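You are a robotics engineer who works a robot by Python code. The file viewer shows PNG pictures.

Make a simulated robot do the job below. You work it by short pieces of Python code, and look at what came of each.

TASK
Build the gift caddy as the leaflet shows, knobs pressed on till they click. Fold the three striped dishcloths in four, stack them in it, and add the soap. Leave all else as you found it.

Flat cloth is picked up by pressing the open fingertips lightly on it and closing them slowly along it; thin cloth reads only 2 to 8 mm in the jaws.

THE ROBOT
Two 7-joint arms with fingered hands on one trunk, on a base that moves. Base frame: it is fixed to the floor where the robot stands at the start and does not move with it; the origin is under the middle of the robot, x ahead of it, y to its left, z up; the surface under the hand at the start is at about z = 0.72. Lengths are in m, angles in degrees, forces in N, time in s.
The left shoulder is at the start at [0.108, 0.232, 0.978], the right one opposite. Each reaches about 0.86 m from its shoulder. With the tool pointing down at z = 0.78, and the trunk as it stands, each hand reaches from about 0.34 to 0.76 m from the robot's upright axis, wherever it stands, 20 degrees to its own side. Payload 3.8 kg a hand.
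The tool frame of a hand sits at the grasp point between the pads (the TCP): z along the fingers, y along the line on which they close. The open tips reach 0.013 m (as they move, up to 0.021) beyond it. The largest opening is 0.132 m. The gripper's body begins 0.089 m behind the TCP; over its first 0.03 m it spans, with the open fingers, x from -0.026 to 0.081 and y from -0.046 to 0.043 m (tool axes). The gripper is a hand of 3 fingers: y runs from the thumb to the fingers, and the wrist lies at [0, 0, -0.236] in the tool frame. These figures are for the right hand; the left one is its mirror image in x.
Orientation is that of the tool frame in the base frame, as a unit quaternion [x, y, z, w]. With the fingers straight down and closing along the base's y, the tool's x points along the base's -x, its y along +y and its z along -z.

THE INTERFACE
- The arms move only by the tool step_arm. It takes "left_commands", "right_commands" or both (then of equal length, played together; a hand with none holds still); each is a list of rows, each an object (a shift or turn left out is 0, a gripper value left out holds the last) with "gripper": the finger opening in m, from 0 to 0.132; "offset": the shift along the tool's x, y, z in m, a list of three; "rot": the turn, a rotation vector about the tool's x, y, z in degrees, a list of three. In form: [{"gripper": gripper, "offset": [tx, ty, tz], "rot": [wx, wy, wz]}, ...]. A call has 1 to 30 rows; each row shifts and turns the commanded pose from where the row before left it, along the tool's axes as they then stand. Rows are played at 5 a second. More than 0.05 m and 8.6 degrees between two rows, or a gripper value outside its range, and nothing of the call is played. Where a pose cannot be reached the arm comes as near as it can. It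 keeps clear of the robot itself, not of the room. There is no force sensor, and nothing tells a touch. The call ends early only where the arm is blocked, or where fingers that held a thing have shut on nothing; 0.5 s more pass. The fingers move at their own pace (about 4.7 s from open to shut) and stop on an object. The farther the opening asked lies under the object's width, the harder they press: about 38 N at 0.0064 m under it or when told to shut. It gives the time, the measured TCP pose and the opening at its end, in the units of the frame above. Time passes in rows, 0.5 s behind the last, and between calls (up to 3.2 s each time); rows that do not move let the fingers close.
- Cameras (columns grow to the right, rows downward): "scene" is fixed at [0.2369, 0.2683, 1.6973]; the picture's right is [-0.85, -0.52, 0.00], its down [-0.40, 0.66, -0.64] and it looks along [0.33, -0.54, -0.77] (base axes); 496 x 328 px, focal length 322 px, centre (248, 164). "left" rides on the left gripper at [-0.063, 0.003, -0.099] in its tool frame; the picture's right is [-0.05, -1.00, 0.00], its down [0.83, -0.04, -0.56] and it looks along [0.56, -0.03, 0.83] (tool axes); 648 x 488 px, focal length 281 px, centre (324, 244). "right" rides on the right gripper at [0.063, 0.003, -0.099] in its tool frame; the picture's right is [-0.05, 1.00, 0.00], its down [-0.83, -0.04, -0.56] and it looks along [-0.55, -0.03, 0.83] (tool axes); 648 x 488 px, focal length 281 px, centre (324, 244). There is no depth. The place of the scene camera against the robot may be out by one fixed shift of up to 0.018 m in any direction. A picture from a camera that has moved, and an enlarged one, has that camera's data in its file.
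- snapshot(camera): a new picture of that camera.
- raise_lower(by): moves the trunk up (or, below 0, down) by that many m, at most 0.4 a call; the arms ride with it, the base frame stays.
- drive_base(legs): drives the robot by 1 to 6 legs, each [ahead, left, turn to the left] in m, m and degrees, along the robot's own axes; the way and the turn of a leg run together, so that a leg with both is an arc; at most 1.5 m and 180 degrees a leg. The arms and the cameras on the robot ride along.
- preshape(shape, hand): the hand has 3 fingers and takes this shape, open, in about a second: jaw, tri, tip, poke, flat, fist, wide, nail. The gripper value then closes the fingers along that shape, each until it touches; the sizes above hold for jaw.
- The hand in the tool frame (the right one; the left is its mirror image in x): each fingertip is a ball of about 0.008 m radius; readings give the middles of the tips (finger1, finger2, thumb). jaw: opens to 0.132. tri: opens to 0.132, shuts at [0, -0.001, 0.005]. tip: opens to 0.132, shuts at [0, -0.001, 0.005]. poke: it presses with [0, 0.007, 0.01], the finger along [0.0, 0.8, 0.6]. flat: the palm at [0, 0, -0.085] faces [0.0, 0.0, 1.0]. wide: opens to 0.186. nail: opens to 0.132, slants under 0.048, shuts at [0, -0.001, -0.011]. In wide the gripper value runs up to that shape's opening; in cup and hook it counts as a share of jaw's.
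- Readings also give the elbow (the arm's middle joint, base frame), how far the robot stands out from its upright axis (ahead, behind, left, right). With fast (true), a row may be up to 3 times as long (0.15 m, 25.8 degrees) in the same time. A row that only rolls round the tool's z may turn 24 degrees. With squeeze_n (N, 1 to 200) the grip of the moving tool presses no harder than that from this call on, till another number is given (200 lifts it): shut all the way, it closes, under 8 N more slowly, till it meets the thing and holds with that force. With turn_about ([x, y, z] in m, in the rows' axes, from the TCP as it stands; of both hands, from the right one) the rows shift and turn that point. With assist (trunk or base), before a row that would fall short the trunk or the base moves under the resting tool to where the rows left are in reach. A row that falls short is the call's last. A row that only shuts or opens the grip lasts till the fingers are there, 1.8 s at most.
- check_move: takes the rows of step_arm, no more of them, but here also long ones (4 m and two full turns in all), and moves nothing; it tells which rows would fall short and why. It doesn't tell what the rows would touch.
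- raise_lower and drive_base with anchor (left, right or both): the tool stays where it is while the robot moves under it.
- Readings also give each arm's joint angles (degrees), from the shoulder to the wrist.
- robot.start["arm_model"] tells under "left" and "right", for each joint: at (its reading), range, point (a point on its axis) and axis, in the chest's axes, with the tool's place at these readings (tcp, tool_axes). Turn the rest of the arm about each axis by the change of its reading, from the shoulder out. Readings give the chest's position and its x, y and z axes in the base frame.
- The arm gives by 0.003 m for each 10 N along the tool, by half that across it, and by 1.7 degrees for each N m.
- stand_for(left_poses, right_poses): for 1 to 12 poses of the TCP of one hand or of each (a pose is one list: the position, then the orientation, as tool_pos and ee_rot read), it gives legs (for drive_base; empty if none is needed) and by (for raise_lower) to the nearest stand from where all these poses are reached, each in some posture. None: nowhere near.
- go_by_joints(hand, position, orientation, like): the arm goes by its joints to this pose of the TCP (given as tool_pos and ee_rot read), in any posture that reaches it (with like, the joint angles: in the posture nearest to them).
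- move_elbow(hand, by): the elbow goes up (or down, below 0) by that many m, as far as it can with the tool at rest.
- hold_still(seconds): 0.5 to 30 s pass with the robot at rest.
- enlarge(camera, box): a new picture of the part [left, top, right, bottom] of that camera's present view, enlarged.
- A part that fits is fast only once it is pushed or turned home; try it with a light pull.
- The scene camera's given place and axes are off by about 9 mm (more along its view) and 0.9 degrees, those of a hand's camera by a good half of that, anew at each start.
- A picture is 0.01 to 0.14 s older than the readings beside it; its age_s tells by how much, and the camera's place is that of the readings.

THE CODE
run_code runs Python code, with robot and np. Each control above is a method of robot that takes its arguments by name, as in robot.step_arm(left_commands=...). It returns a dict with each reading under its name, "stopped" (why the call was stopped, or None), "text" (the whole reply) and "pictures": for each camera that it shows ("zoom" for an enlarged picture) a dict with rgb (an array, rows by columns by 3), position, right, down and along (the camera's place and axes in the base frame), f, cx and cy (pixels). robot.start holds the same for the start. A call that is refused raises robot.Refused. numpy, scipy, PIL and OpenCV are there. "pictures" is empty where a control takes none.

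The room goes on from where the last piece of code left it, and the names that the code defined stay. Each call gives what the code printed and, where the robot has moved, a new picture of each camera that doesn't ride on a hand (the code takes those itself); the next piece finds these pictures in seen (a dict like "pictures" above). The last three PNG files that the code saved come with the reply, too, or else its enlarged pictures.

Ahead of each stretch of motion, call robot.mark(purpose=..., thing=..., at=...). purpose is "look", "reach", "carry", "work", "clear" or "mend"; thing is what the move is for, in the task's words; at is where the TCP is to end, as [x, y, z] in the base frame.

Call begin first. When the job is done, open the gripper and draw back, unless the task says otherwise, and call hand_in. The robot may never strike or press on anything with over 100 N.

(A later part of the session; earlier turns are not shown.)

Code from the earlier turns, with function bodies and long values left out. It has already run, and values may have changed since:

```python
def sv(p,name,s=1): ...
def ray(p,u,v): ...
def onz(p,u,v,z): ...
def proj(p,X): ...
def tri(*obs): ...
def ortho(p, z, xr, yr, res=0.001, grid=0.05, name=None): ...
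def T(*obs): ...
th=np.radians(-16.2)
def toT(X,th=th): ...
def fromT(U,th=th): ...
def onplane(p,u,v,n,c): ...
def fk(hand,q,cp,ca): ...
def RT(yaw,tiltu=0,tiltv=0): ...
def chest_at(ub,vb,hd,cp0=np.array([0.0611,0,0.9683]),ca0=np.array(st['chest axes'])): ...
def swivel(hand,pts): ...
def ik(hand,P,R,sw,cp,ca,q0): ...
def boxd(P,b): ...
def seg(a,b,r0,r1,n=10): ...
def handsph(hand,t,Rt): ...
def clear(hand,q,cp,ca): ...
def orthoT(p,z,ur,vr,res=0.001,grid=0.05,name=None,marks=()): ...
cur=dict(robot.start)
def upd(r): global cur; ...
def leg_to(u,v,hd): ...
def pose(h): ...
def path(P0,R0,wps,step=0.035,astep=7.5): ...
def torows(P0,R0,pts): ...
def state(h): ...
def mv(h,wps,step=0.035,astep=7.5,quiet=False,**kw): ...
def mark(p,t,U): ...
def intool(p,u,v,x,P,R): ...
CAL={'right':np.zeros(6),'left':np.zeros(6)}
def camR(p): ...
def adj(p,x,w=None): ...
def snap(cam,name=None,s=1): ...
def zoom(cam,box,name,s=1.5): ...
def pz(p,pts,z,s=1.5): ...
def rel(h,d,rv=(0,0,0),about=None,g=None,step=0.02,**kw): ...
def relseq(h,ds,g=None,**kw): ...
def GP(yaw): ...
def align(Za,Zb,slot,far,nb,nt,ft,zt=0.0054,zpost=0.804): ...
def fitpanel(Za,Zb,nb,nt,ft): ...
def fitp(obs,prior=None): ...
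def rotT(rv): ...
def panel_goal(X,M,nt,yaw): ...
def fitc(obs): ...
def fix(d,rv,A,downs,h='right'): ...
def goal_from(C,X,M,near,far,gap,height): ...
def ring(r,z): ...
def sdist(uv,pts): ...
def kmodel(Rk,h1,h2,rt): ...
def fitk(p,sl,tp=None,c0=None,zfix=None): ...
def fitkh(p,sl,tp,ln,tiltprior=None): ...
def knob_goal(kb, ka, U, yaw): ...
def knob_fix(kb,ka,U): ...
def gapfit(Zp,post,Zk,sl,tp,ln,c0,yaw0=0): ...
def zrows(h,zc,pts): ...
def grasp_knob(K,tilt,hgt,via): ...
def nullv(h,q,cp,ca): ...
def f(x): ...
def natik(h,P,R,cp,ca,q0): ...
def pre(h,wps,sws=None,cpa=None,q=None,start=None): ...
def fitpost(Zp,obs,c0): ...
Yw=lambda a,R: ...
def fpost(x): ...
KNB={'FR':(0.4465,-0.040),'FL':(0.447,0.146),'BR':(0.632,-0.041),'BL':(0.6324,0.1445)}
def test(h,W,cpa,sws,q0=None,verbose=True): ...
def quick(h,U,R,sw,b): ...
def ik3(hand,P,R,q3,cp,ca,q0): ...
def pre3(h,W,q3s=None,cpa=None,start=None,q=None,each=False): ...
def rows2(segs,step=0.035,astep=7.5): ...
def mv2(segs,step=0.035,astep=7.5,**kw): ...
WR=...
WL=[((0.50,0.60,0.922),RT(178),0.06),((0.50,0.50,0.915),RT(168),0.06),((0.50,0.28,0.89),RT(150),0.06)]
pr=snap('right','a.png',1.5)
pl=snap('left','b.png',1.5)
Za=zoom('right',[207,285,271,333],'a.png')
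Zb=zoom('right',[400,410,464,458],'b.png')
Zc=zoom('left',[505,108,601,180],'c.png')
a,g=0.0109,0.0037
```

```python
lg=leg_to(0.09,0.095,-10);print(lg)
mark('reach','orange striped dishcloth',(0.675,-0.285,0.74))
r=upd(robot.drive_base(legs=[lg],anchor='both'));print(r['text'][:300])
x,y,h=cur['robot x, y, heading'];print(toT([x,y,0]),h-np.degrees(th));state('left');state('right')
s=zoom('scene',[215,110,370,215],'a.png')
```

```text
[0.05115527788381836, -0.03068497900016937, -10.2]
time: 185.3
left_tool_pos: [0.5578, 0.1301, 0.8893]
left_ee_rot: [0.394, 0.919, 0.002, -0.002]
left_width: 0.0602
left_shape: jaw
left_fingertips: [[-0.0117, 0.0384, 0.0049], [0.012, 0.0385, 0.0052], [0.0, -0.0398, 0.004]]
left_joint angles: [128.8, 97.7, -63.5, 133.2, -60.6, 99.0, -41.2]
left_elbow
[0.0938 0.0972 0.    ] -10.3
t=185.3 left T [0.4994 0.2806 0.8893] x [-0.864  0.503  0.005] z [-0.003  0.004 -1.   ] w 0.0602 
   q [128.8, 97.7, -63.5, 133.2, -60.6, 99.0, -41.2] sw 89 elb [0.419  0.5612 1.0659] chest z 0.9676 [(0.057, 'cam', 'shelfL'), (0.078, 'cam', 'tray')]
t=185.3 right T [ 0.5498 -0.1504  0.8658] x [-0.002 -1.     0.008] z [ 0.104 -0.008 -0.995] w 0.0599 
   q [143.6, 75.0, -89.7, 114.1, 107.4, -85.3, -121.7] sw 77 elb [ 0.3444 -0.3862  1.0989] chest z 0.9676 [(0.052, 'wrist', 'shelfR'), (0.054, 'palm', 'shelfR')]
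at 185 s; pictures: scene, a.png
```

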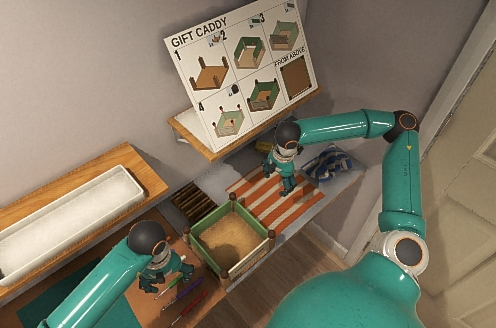

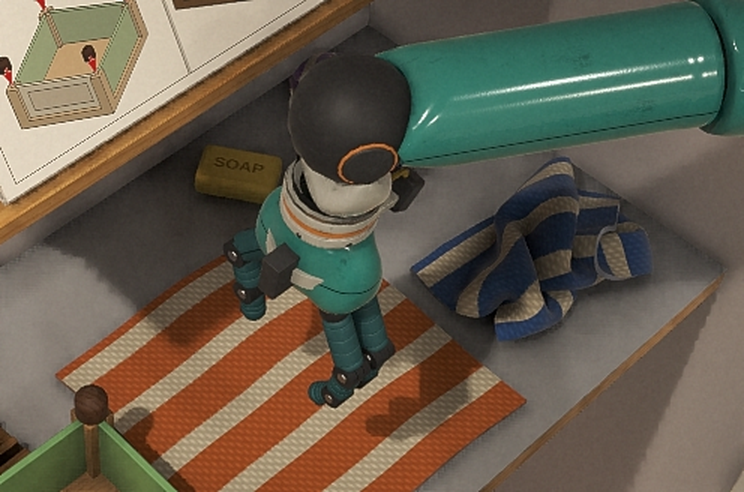

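```python
WL=[((0.50,0.08,0.885),RT(115,5),0.06),((0.535,-0.06,0.875),RT(93,10),0.06),((0.575,-0.108,0.835),RT(90,14),0.06)]
WR=[((0.56,-0.25,0.855),RT(270,10),0.06),((0.57,-0.285,0.845),RT(270,13),0.06),((0.585,-0.29,0.825),RT(270,15),0.06)]
pre3('right',WR);pre3('left',WL)
mv2(list(zip(WL,WR)))
pr=snap('right','a.png',1.5);pl=snap('left','b.png',1.5)
for k,c in KNB.items(): print(k,proj(pr,fromT([c[0],c[1],0.81])),proj(pl,fromT([c[0],c[1],0.81])))
```

```text
right q3 -100 ikerr 0 [(('upper', 'frame'), (0.047, [0.57, -0.28, 0.84])), (('wrist', 'shelfR'), (0.053, [0.55, -0.18, 0.86])), (('fore', 'frame'), (0.053, [0.57, -0.28, 0.84]))] end q [ 140   92 -100  111   97  -72 -142]
right q3 -82 ikerr 0 [(('upper', 'frame'), (0.041, [0.57, -0.28, 0.84])), (('fore', 'frame'), (0.047, [0.57, -0.28, 0.84])), (('wrist', 'shelfR'), (0.053, [0.55, -0.18, 0.86]))] end q [ 126   92  -82  111   95  -77 -142]
left q3 -74 ikerr 0 [(('upper', 'shelfL'), (0.033, [0.53, -0.02, 0.88])), (('fore', 'shelfL'), (0.039, [0.53, -0.02, 0.88])), (('upper', 'tray'), (0.047, [0.52, 0.01, 0.88]))] end q [135  23 -74  82 -94  97 -82]
left q3 -56 ikerr 0 [(('upper', 'shelfL'), (0.015, [0.51, 0.04, 0.88])), (('fore', 'shelfL'), (0.021, [0.51, 0.04, 0.88])), (('upper', 'tray'), (0.035, [0.51, 0.04, 0.88]))] end q [ 123   17  -56   82 -111  112  -85]
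t=188.6 left T [ 0.5761 -0.1082  0.8354] x [-0.002  1.    -0.001] z [ 0.245 -0.    -0.969] w 0.0602 
   q [137.0, 24.0, -76.3, 82.3, -91.8, 94.5, -81.8] sw 83 elb [0.5358 0.189  1.0459] chest z 0.9677 [(0.039, 'upper', 'shelfL'), (0.045, 'fore', 'shelfL')]
t=188.6 right T [ 0.5848 -0.2907  0.8237] x [-0.002 -1.    -0.001] z [ 0.256  0.001 -0.967] w 0.0599 
   q [134.5, 92.4, -92.6, 111.6, 96.5, -74.2, -142.1] sw 78 elb [ 0.2675 -0.4442  1.064 ] chest z 0.9677 [(0.043, 'upper', 'frame'), (0.049, 'fore', 'frame')]
FR [497.82413907 493.03693319] [559.15917605 359.39405631]
FL [453.34774513 545.75523482] [452.49872181 481.87025089]
BR [291.83140808 436.31169291] [245.02006477 287.61037813]
BL [307.48200277 498.12157758] [263.12493535 422.27973232]
at 189 s; pictures: scene, a.png, b.png
```

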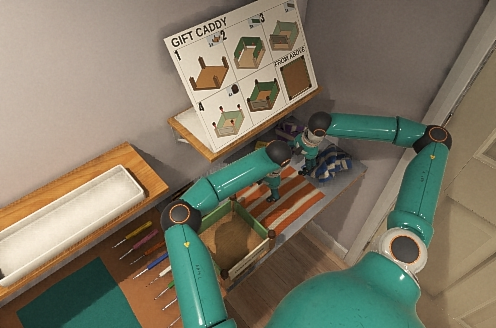

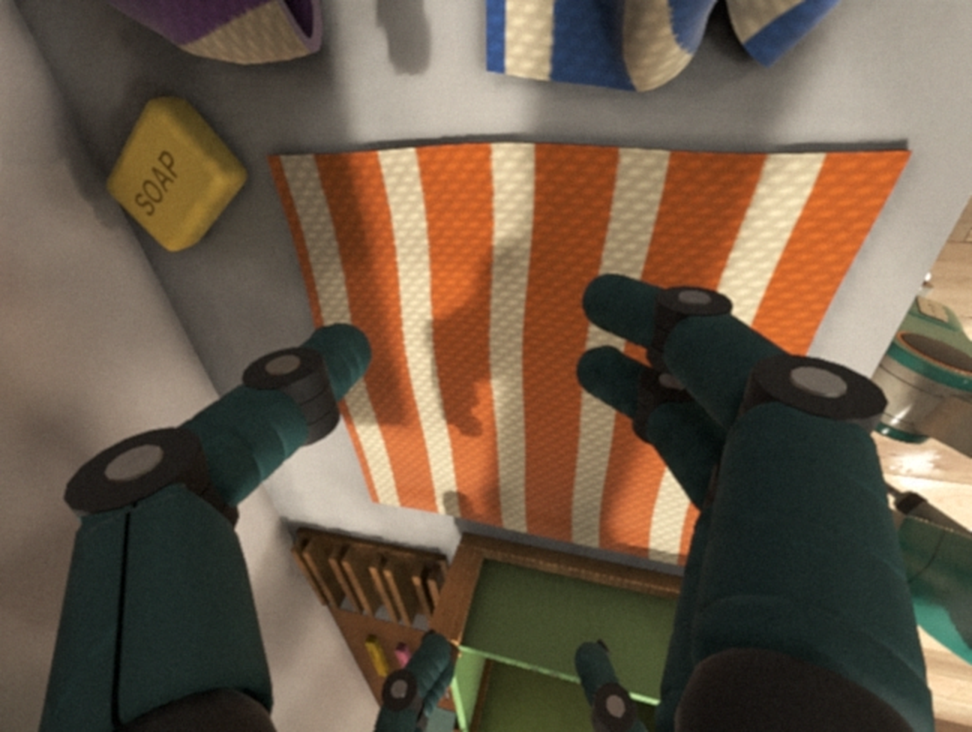

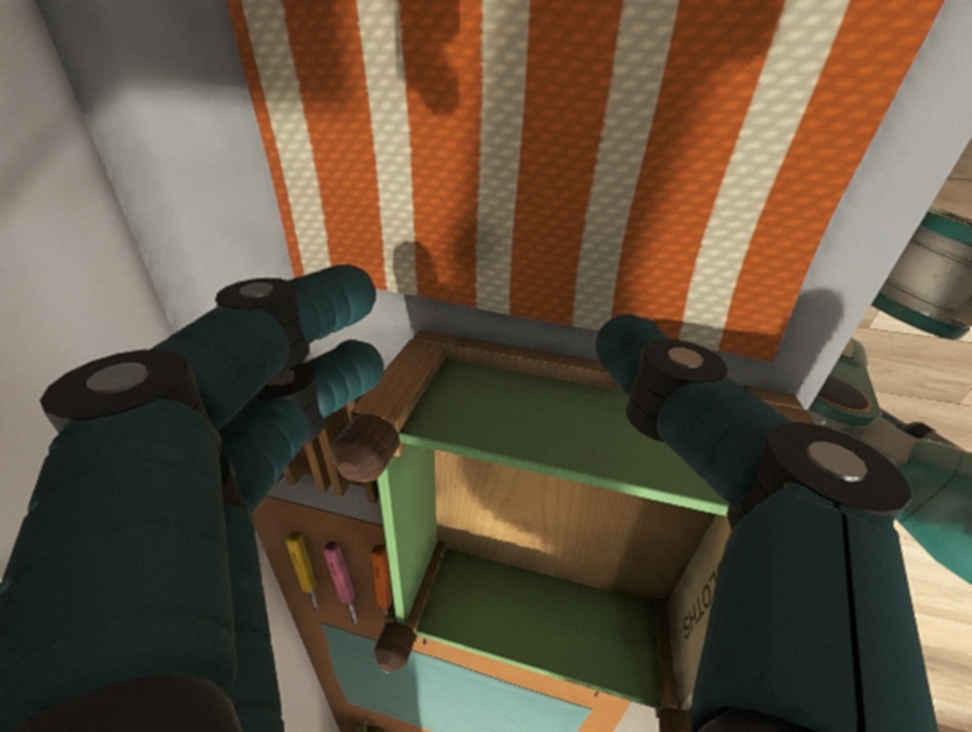

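```python
print('R',pz(pr,[(270,157),(910,151),(373,501),(310,300),(680,566),(820,340),(515,143)],0.7285).round(4))
print('L',pz(pl,[(229,0),(294,277),(774,360),(944,0),(500,314)],0.7285).round(4))
print('caddy corner R',pz(pr,[(463,535)],0.738),'L',pz(pl,[(415,335)],0.738))
print('table edge R',pz(pr,[(970,200),(890,340)],0.7245),'L',pz(pl,[(970,125),(815,402)],0.7245))
for h,p in(('left',pl),('right',pr)):
    P,R=pose(h);print(h,(proj(p,P+np.array(cur[h+'_fingertips'])@R.T)*1.5).round(0).tolist())
print(CAL)
orthoT(pr,0.7285,(0.40,0.84),(-0.42,0.0),res=0.0006,name='a.png');
```

```text
R [[ 0.7122 -0.332 ]
 [ 0.4521 -0.3283]
 [ 0.7138 -0.0764]
 [ 0.7146 -0.2561]
 [ 0.4777 -0.0682]
 [ 0.454  -0.2529]
 [ 0.5908 -0.3347]]
L [[ 0.7216 -0.1938]
 [ 0.7182 -0.0686]
 [ 0.4548 -0.0654]
 [ 0.4592 -0.1996]
 [ 0.5925 -0.0662]]
caddy corner R [[ 0.63398 -0.0688 ]] L [[ 0.63871 -0.04935]]
table edge R [[ 0.42531 -0.31137]
 [ 0.4263  -0.25312]] L [[ 0.43061 -0.16712]
 [ 0.4254  -0.04334]]
left [[345.0, 300.0], [355.0, 372.0], [624.0, 351.0]]
right [[608.0, 303.0], [595.0, 372.0], [342.0, 352.0]]
{'right': array([ 0.00240524,  0.00177609, -0.00426395,  0.00632673,  0.00360481,
        0.00370349]), 'left': array([0., 0., 0., 0., 0., 0.]), 'scene': array([-0.00361178,  0.00626897, -0.00718925,  0.0071831 , -0.00227901,
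       -0.00696126])}
at 189 s; pictures: a.png
```

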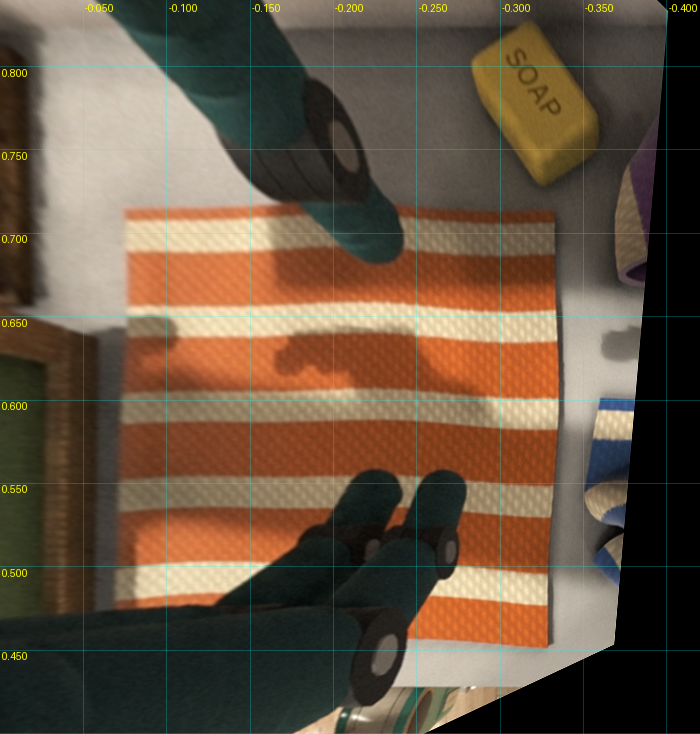

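```python
uL,vL,uR,vR=0.6745,-0.103,0.6695,-0.291
WL=[((uL-0.045,vL,0.778),RT(90,16),0.06),((uL-0.012,vL,0.757),RT(90,7),0.06),((uL,vL,0.749),RT(90,0),0.06),((uL,vL,0.7405),RT(90,0),0.06)]
WR=[((uR-0.04,vR,0.778),RT(270,16),0.06),((uR-0.012,vR,0.756),RT(270,7),0.06),((uR,vR,0.748),RT(270,0),0.06),((uR,vR,0.739),RT(270,0),0.06)]
pre3('right',WR);pre3('left',WL)
mark('reach','orange striped dishcloth',WR[-1][0])
mv2([(WL[0],WR[0]),(WL[1],WR[1],0.025),(WL[2],WR[2],0.015),(WL[3],WR[3],0.005)])
print(cur['left_fingertips'],cur['right_fingertips'])
pr=snap('right','a.png',1.5);pl=snap('left','b.png',1.5)
```

```text
right q3 -103 ikerr 0 [(('fore', 'shelfR'), (0.011, [0.67, -0.29, 0.75])), (('wrist', 'shelfR'), (0.012, [0.66, -0.29, 0.76])), (('wrist', 'leaflet'), (0.022, [0.66, -0.29, 0.76]))] end q [ 130   67 -103   75  108  -76 -159]
right q3 -85 ikerr 0 [(('wrist', 'shelfR'), (0.012, [0.66, -0.29, 0.76])), (('fore', 'shelfR'), (0.016, [0.66, -0.29, 0.76])), (('wrist', 'leaflet'), (0.022, [0.66, -0.29, 0.76]))] end q [ 119   67  -85   75   99  -84 -157]
left q3 -86 ikerr 0 [(('wrist', 'shelfR'), (0.011, [0.66, -0.1, 0.76])), (('fore', 'shelfR'), (0.011, [0.66, -0.1, 0.76])), (('wrist', 'leaflet'), (0.021, [0.66, -0.1, 0.76]))] end q [ 131   16  -86   45  -79   86 -114]
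left q3 -68 ikerr 0 [(('wrist', 'shelfR'), (0.011, [0.66, -0.1, 0.76])), (('fore', 'shelfR'), (0.016, [0.66, -0.1, 0.76])), (('wrist', 'leaflet'), (0.021, [0.66, -0.1, 0.76]))] end q [ 124   15  -68   45  -97   94 -113]
t=190.5 left T [ 0.6734 -0.1041  0.7414] x [0.005 1.    0.001] z [-0.002  0.001 -1.   ] w 0.0602 
   q [127.4, 15.6, -77.3, 44.7, -88.2, 89.9, -113.5] sw 88 elb [0.53   0.1582 0.9779] chest z 0.9674 [(0.024, 'wrist', 'shelfR'), (0.026, 'fore', 'shelfR')]
t=190.5 right T [ 0.6695 -0.2904  0.7399] x [ 0.002 -1.    -0.002] z [ 0.001  0.002 -1.   ] w 0.0599 
   q [126.1, 67.4, -95.8, 74.8, 104.7, -78.9, -157.7] sw 72 elb [ 0.3872 -0.376   1.026 ] chest z 0.9674 [(0.02, 'fore', 'shelfR'), (0.026, 'wrist', 'shelfR')]
[[-0.0117, 0.0384, 0.0049], [0.012, 0.0385, 0.0052], [0.0, -0.0398, 0.004]] [[0.0119, 0.0383, 0.0047], [-0.0119, 0.0372, 0.0052], [0.0002, -0.0394, 0.0043]]
at 191 s; pictures: scene, a.png, b.png
```

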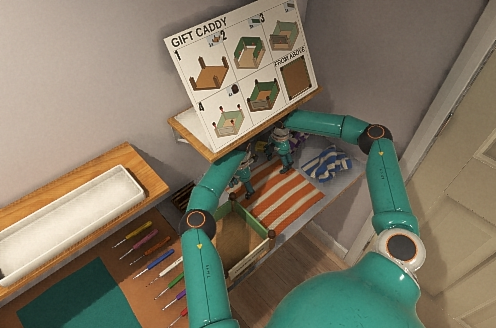

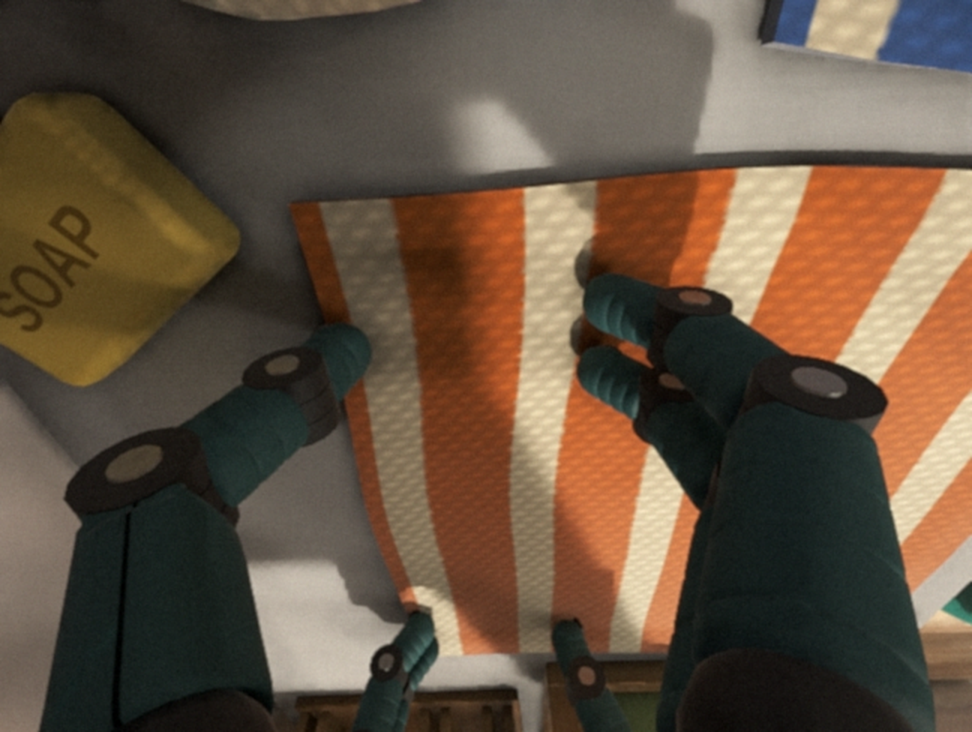

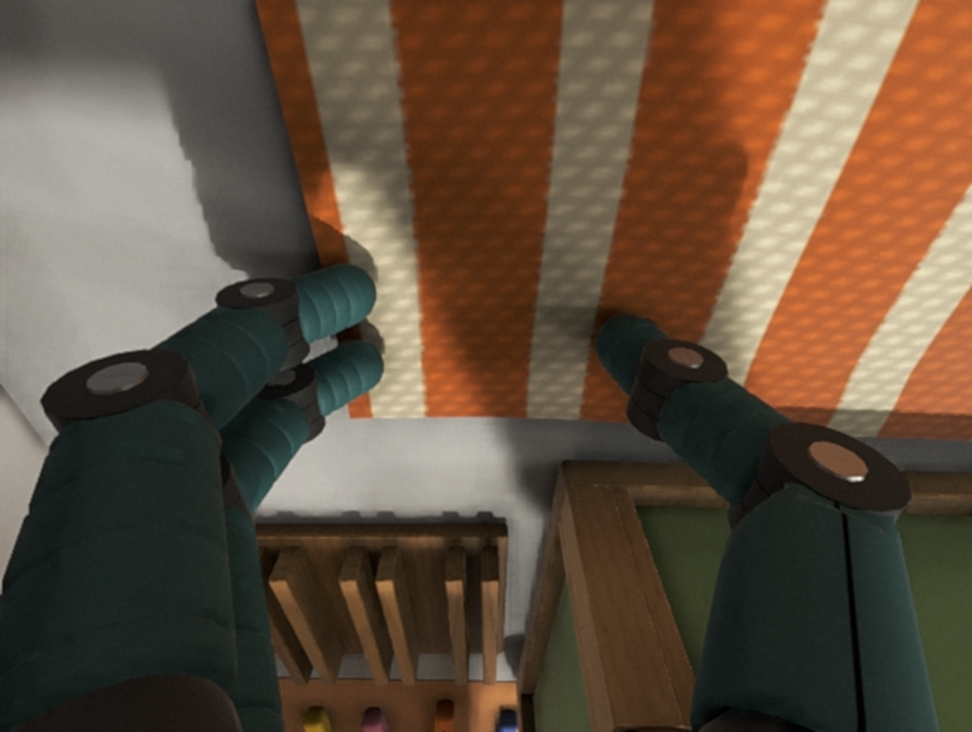

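```python
def both(rowsL,rowsR,**kw):
    r=upd(robot.step_arm(left_commands=rowsL,right_commands=rowsR,**kw));
    for h in('left','right'): print(h,toT(pose(h)[0]),'w',cur[h+'_width'],cur[h+'_fingertips'])
    return r
r=both([{'offset':[0,0,0.004]}],[{'offset':[0,0,0.004]}])
Zr=zoom('right',[200,160,460,290],'a.png');Zl=zoom('left',[200,160,460,290],'b.png')
```

```text
left [ 0.6733 -0.104   0.7405] w 0.0599 [[-0.0123, 0.0376, 0.005], [0.0112, 0.0368, 0.0047], [0.0, -0.0398, 0.004]]
right [ 0.6691 -0.2905  0.7375] w 0.0599 [[0.0118, 0.037, 0.0047], [-0.0119, 0.0372, 0.0052], [0.0002, -0.0394, 0.0043]]
at 191 s; pictures: scene, a.png, b.png
```

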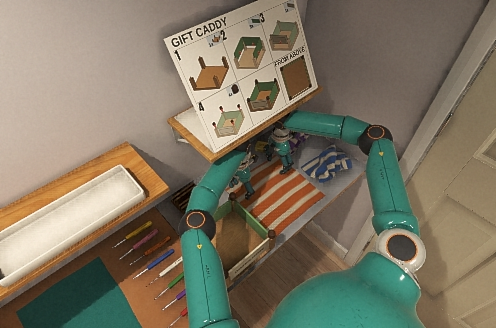

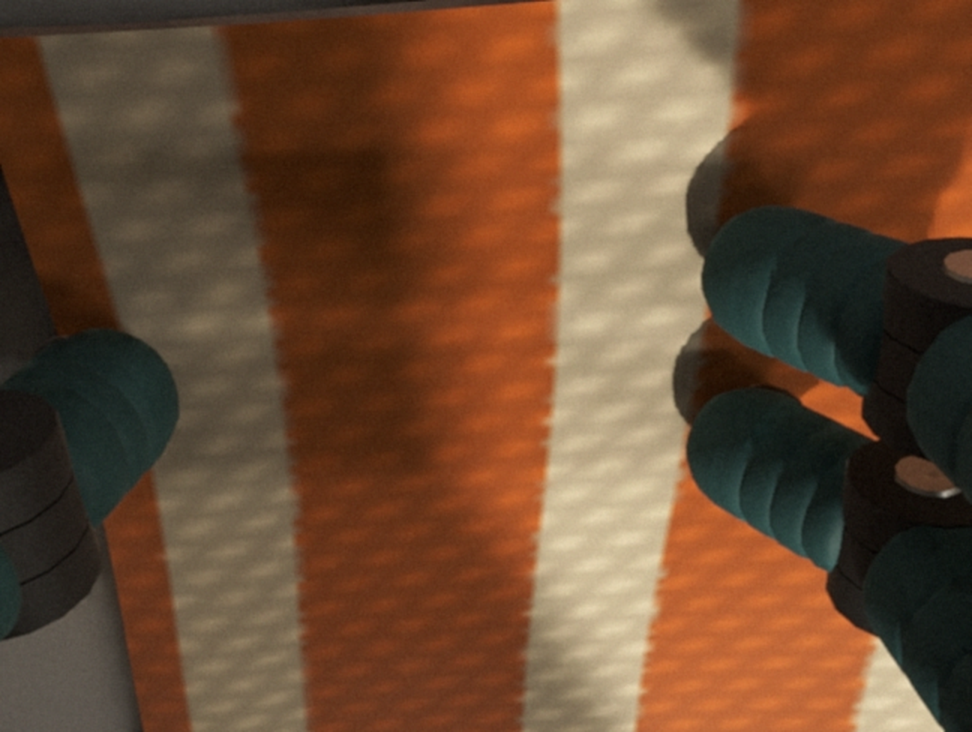

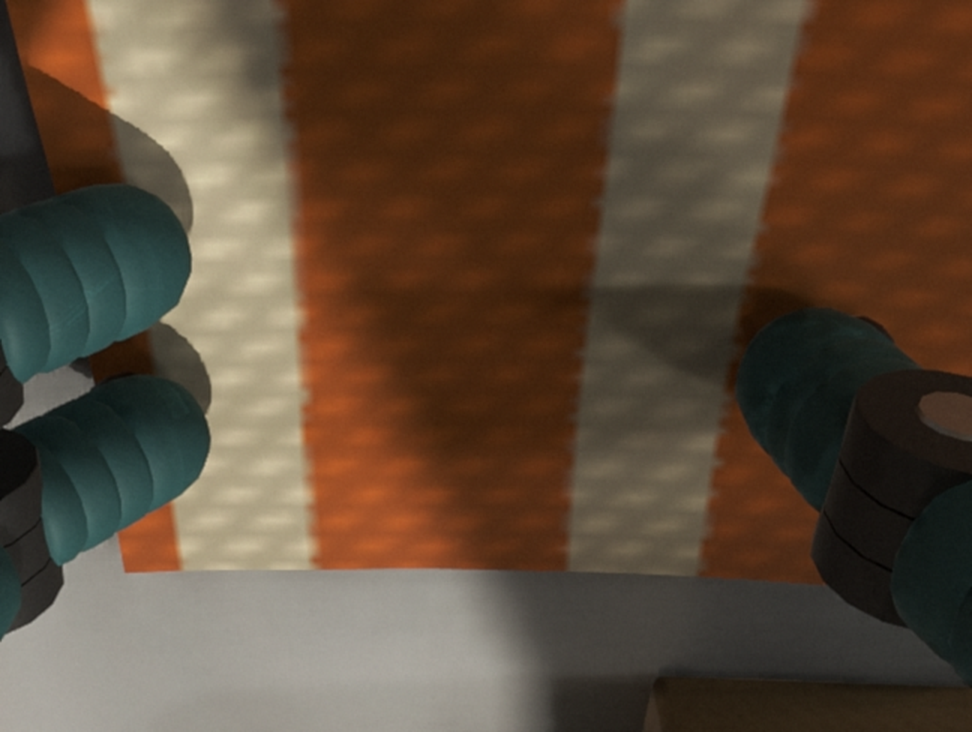

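```python
mark('work','orange striped dishcloth',(uR,vR,0.7375))
gs=list(np.arange(0.055,0.009,-0.005))+[0.0,0.0]
L=[{'gripper':float(g)} for g in gs];Rr=[{'gripper':float(g)} for g in gs];L[0]['offset']=[0,0,-0.001]
r=both(L,Rr,squeeze_n=20)
pr=snap('right','a.png',1.5);pl=snap('left','b.png',1.5)
```

```text
left [ 0.6736 -0.1037  0.7397] w 0.0104 [[-0.0121, 0.0087, 0.0033], [0.0125, 0.01, 0.0039], [-0.0006, -0.0095, 0.0013]]
right [ 0.669  -0.2903  0.7368] w 0.007 [[0.0124, 0.0082, 0.003], [-0.0123, 0.0074, 0.0024], [0.0003, -0.0047, 0.0013]]
at 195 s; pictures: scene, a.png, b.png
```

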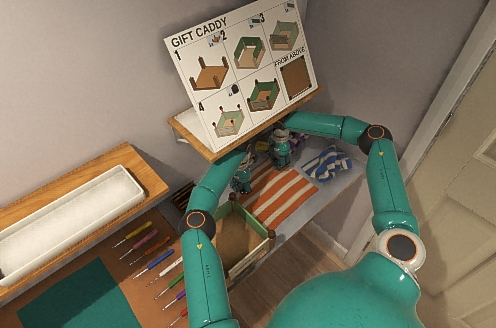

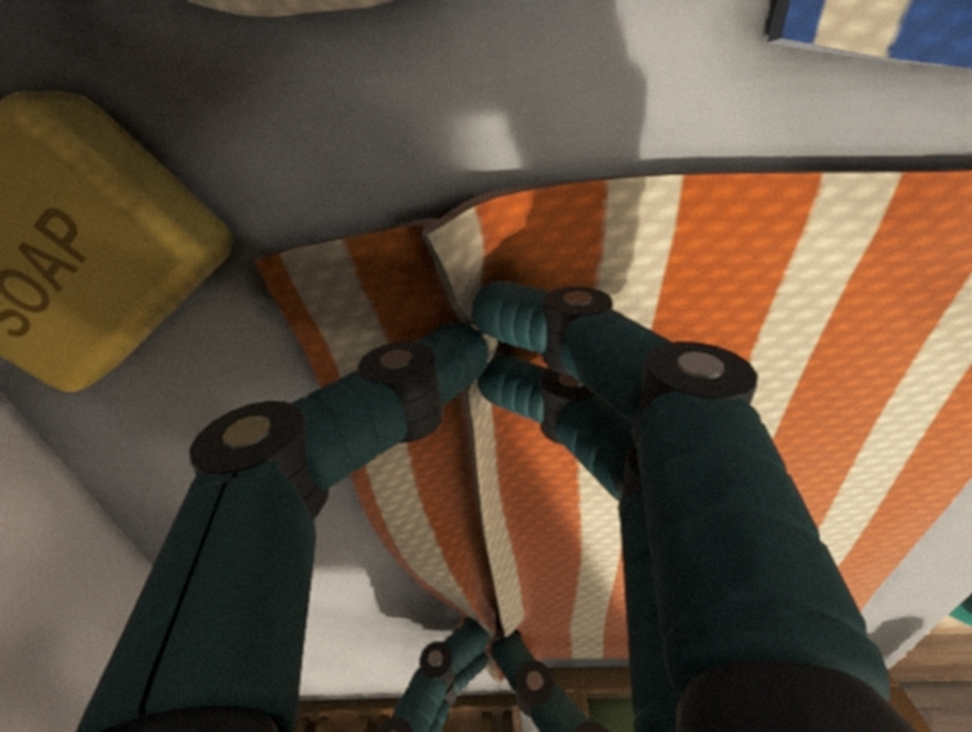

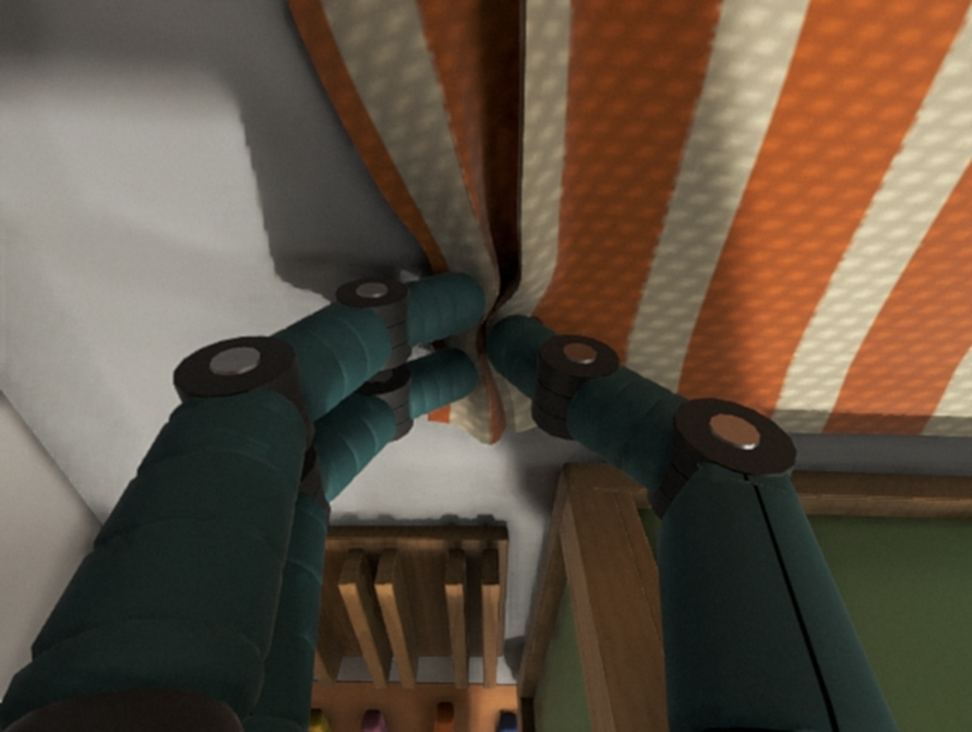

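```python
WL=[((uL-0.004,vL,0.748),RT(90,2),None),((uL-0.016,vL,0.758),RT(90,8),None),((uL-0.042,vL,0.777),RT(90,16),None),((uL-0.085,vL,0.787),RT(90,22),None)]
WR=[((uR-0.002,vR,0.745),RT(270,2),None),((uR-0.012,vR,0.755),RT(270,8),None),((uR-0.035,vR,0.772),RT(270,16),None),((uR-0.07,vR,0.780),RT(270,22),None)]
pre3('right',WR);pre3('left',WL)
mv2([(WL[0],WR[0],0.008),(WL[1],WR[1],0.012),(WL[2],WR[2],0.018),(WL[3],WR[3],0.02)])
pr=snap('right','a.png',1.5);pl=snap('left','b.png',1.5);s=zoom('scene',[225,140,335,240],'c.png')
```

```text
right q3 -106 ikerr 0 [(('wrist', 'shelfR'), (0.013, [0.66, -0.29, 0.76])), (('fore', 'shelfR'), (0.015, [0.67, -0.29, 0.74])), (('wrist', 'leaflet'), (0.024, [0.66, -0.29, 0.76]))] end q [ 138   93 -106  116   87  -59 -137]
right q3 -88 ikerr 0 [(('wrist', 'shelfR'), (0.013, [0.66, -0.29, 0.76])), (('fore', 'shelfR'), (0.018, [0.66, -0.29, 0.76])), (('wrist', 'leaflet'), (0.024, [0.66, -0.29, 0.76]))] end q [ 123   94  -88  116   85  -64 -137]
left q3 -87 ikerr 0 [(('wrist', 'shelfR'), (0.01, [0.66, -0.1, 0.76])), (('fore', 'shelfR'), (0.012, [0.66, -0.1, 0.76])), (('wrist', 'leaflet'), (0.02, [0.66, -0.1, 0.76]))] end q [138  24 -87  89 -97  86 -75]
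left q3 -69 ikerr 0 [(('wrist', 'shelfR'), (0.01, [0.66, -0.1, 0.76])), (('fore', 'shelfR'), (0.016, [0.66, -0.1, 0.76])), (('wrist', 'leaflet'), (0.02, [0.66, -0.1, 0.76]))] end q [ 124   21  -69   88 -112  101  -79]
t=197.3 left T [ 0.5898 -0.1031  0.7852] x [-0.002  1.    -0.002] z [ 0.372 -0.001 -0.928] w 0.0078 
   q [133.9, 24.1, -82.2, 88.5, -101.6, 90.1, -75.9] sw 80 elb [0.5408 0.1925 1.0261] chest z 0.9679 [(0.034, 'upper', 'shelfL'), (0.04, 'fore', 'shelfL')]
t=197.3 right T [ 0.6    -0.2915  0.7787] x [-0.001 -1.    -0.   ] z [ 0.376  0.    -0.927] w 0.0036 
   q [128.5, 93.5, -94.9, 116.0, 85.3, -61.9, -136.6] sw 75 elb [ 0.2628 -0.4494  1.05  ] chest z 0.9679 [(0.038, 'upper', 'frame'), (0.044, 'fore', 'frame')]
at 198 s; pictures: scene, a.png, b.png, c.png
```

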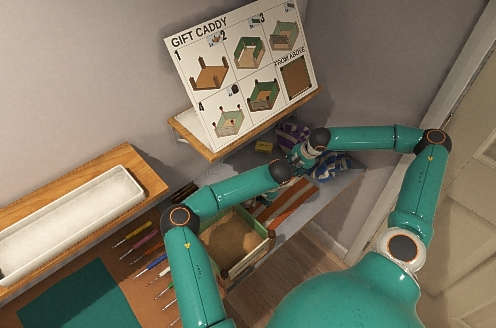

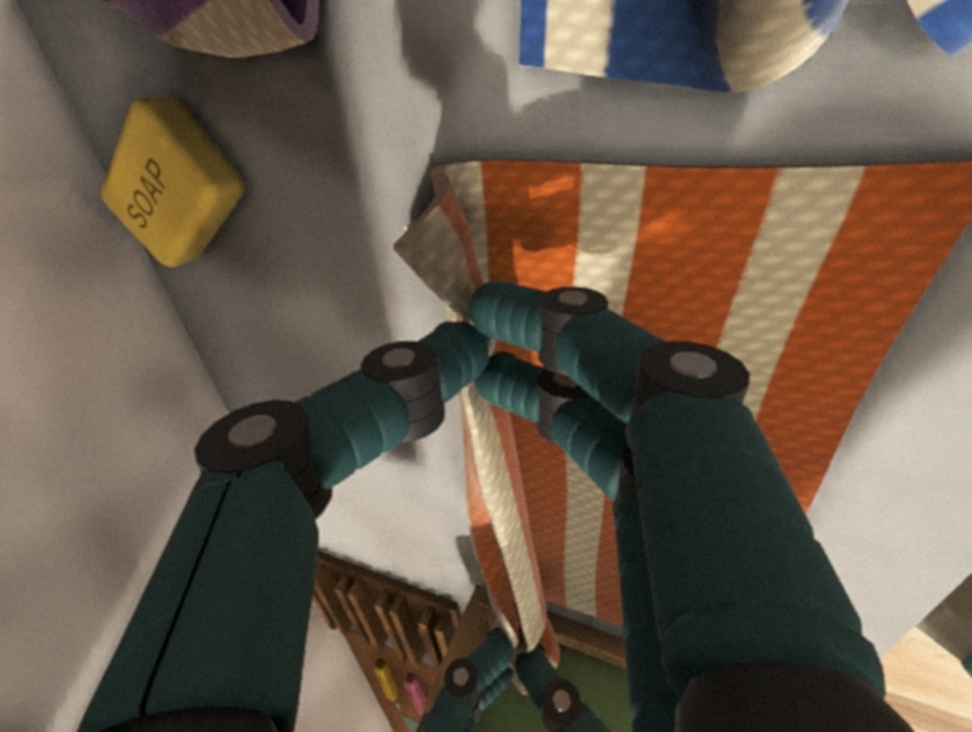

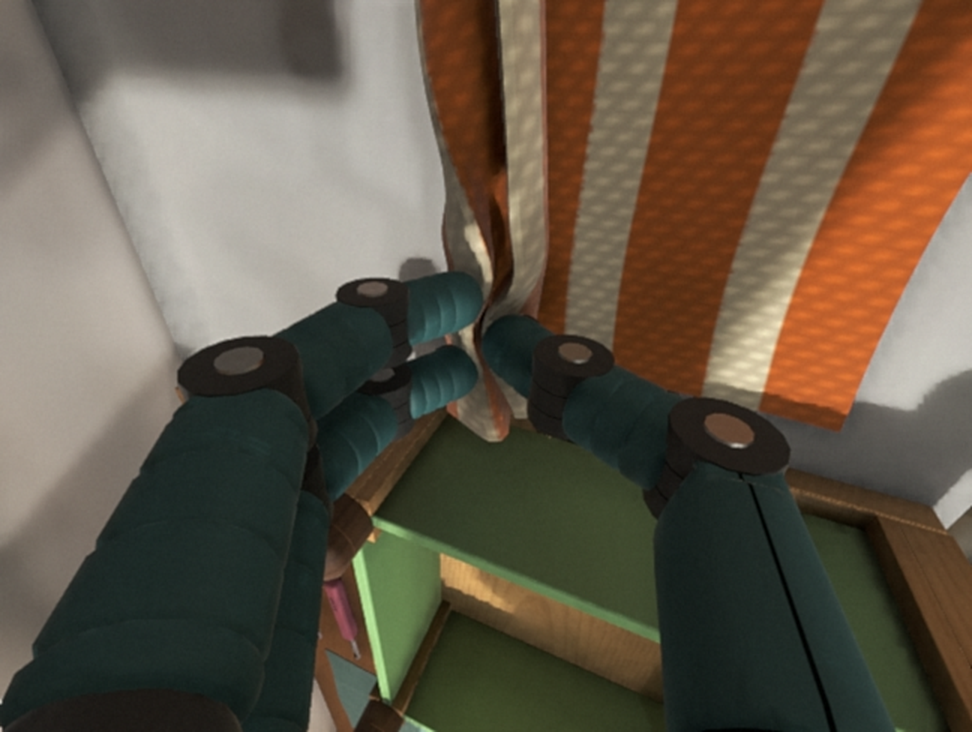

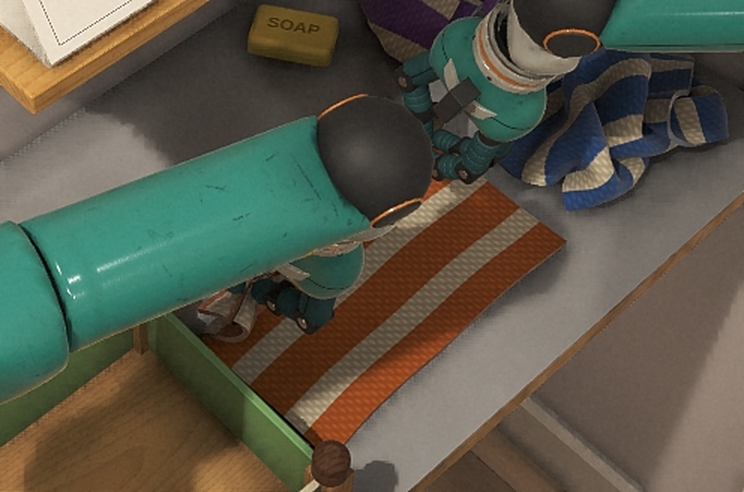

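```python
print('R',pz(pr,[(968,232),(880,370),(810,510),(600,165),(865,166)],0.728).round(4))
print('L',pz(pl,[(843,430),(970,175),(900,280),(760,412)],0.7295).round(4))
print('S',pz(s,[(566,240),(440,332),(345,440)],0.728).round(4))
Zr=zoom('right',[240,90,440,240],'a.png');Zl=zoom('left',[250,150,450,300],'b.png')
```

```text
R [[ 0.4841 -0.3182]
 [ 0.4862 -0.2758]
 [ 0.4839 -0.2096]
 [ 0.5766 -0.3336]
 [ 0.5106 -0.3334]]
L [[ 0.4766 -0.0717]
 [ 0.4861 -0.1522]
 [ 0.4867 -0.1247]
 [ 0.5021 -0.0706]]
S [[ 0.4898 -0.3312]
 [ 0.4973 -0.2007]
 [ 0.4812 -0.0885]]
at 198 s; pictures: a.png, b.png
```

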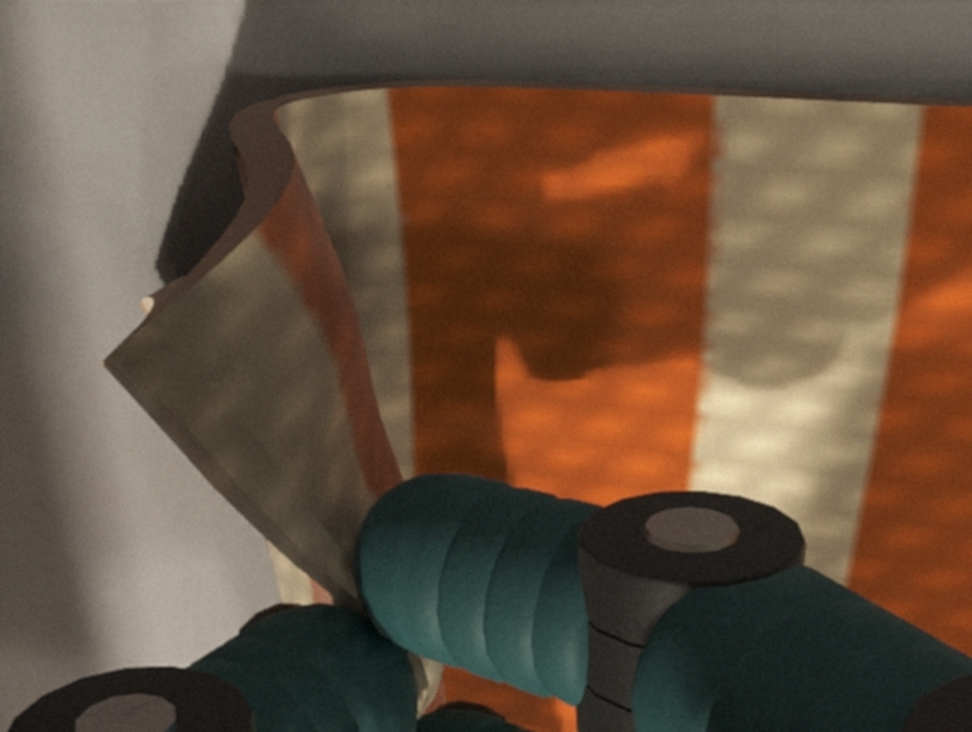

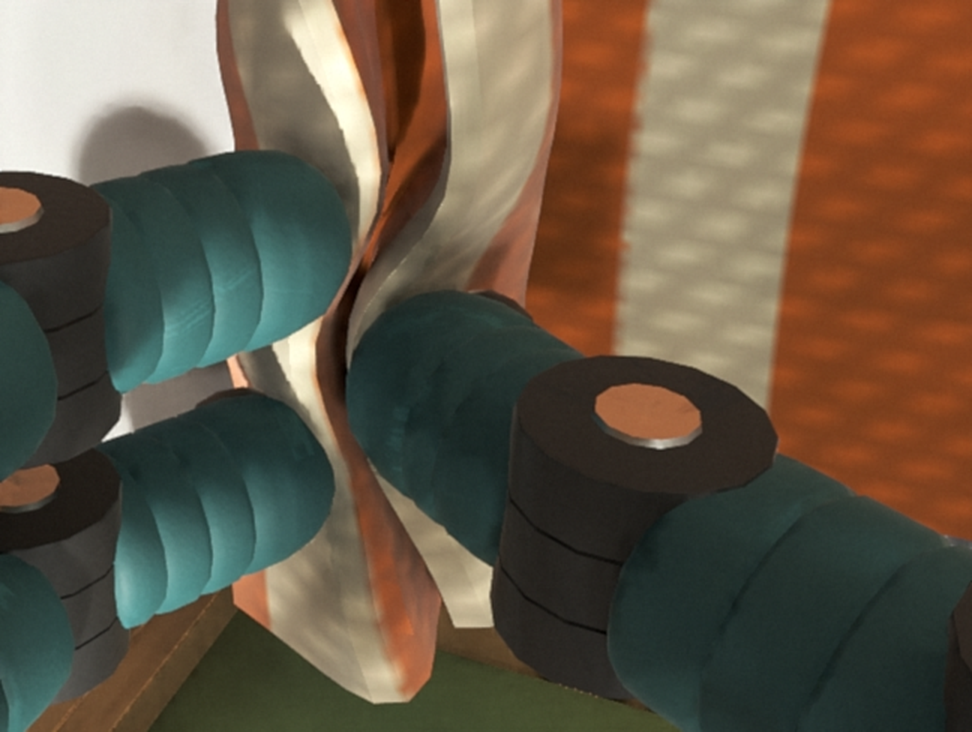

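```python
WL=[((0.567,vL,0.772),RT(90,28),None),((0.554,vL,0.756),RT(90,33),None)]
WR=[((0.570,vR,0.768),RT(270,28),None),((0.553,vR,0.753),RT(270,33),None)]
pre3('right',WR);pre3('left',WL)
mv2([(WL[0],WR[0],0.018),(WL[1],WR[1],0.012)])
pr=snap('right','a.png',1.5)
r=both([{'gripper':0.028}],[{'gripper':0.028}])
pr=snap('right','b.png',1.5);pl=snap('left','c.png',1.5)
```

```text
right q3 -105 ikerr 0 [(('upper', 'frame'), (0.03, [0.57, -0.29, 0.77])), (('fore', 'frame'), (0.036, [0.57, -0.29, 0.77])), (('upper', 'wallR'), (0.042, [0.55, -0.29, 0.75]))] end q [ 129  105 -105  133   62  -50 -121]
right q3 -87 ikerr 0 [(('upper', 'frame'), (0.026, [0.57, -0.29, 0.77])), (('fore', 'frame'), (0.032, [0.57, -0.29, 0.77])), (('upper', 'wallR'), (0.04, [0.55, -0.29, 0.75]))] end q [ 112  105  -87  134   64  -51 -122]
left q3 -92 ikerr 0 [(('upper', 'shelfL'), (0.047, [0.57, -0.1, 0.77])), (('fore', 'shelfL'), (0.053, [0.57, -0.1, 0.77])), (('upper', 'tray'), (0.066, [0.57, -0.1, 0.77]))] end q [ 138   19  -92   99 -109   89  -59]
left q3 -74 ikerr 0 [(('upper', 'shelfL'), (0.057, [0.57, -0.1, 0.77])), (('fore', 'shelfL'), (0.063, [0.57, -0.1, 0.77])), (('upper', 'tray'), (0.078, [0.57, -0.1, 0.77]))] end q [ 121   17  -74   99 -125  107  -68]
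t=198.9 left T [ 0.5538 -0.1031  0.7559] x [ 0.005  1.    -0.002] z [ 0.547 -0.004 -0.837] w 0.0078 
   q [135.6, 19.6, -89.4, 99.1, -111.2, 91.6, -59.6] sw 74 elb [0.5311 0.1689 1.024 ] chest z 0.9668 [(0.044, 'upper', 'shelfL'), (0.05, 'fore', 'shelfL')]
t=198.9 right T [ 0.5528 -0.2909  0.7537] x [ 0.007 -1.     0.002] z [ 0.542  0.003 -0.84 ] w 0.0034 
   q [121.8, 105.0, -96.9, 133.5, 63.8, -50.8, -122.6] sw 72 elb [ 0.1988 -0.466   1.042 ] chest z 0.9668 [(0.032, 'upper', 'frame'), (0.038, 'fore', 'frame')]
left [ 0.5539 -0.1032  0.7563] w 0.03 [[-0.0127, 0.0226, 0.0044], [0.0121, 0.0221, 0.005], [0.0005, -0.0239, 0.004]]
right [ 0.5528 -0.291   0.7536] w 0.0274 [[0.0126, 0.0224, 0.0036], [-0.0119, 0.0218, 0.0065], [0.0001, -0.0225, 0.0041]]
at 200 s; pictures: scene, a.png, b.png, c.png
```

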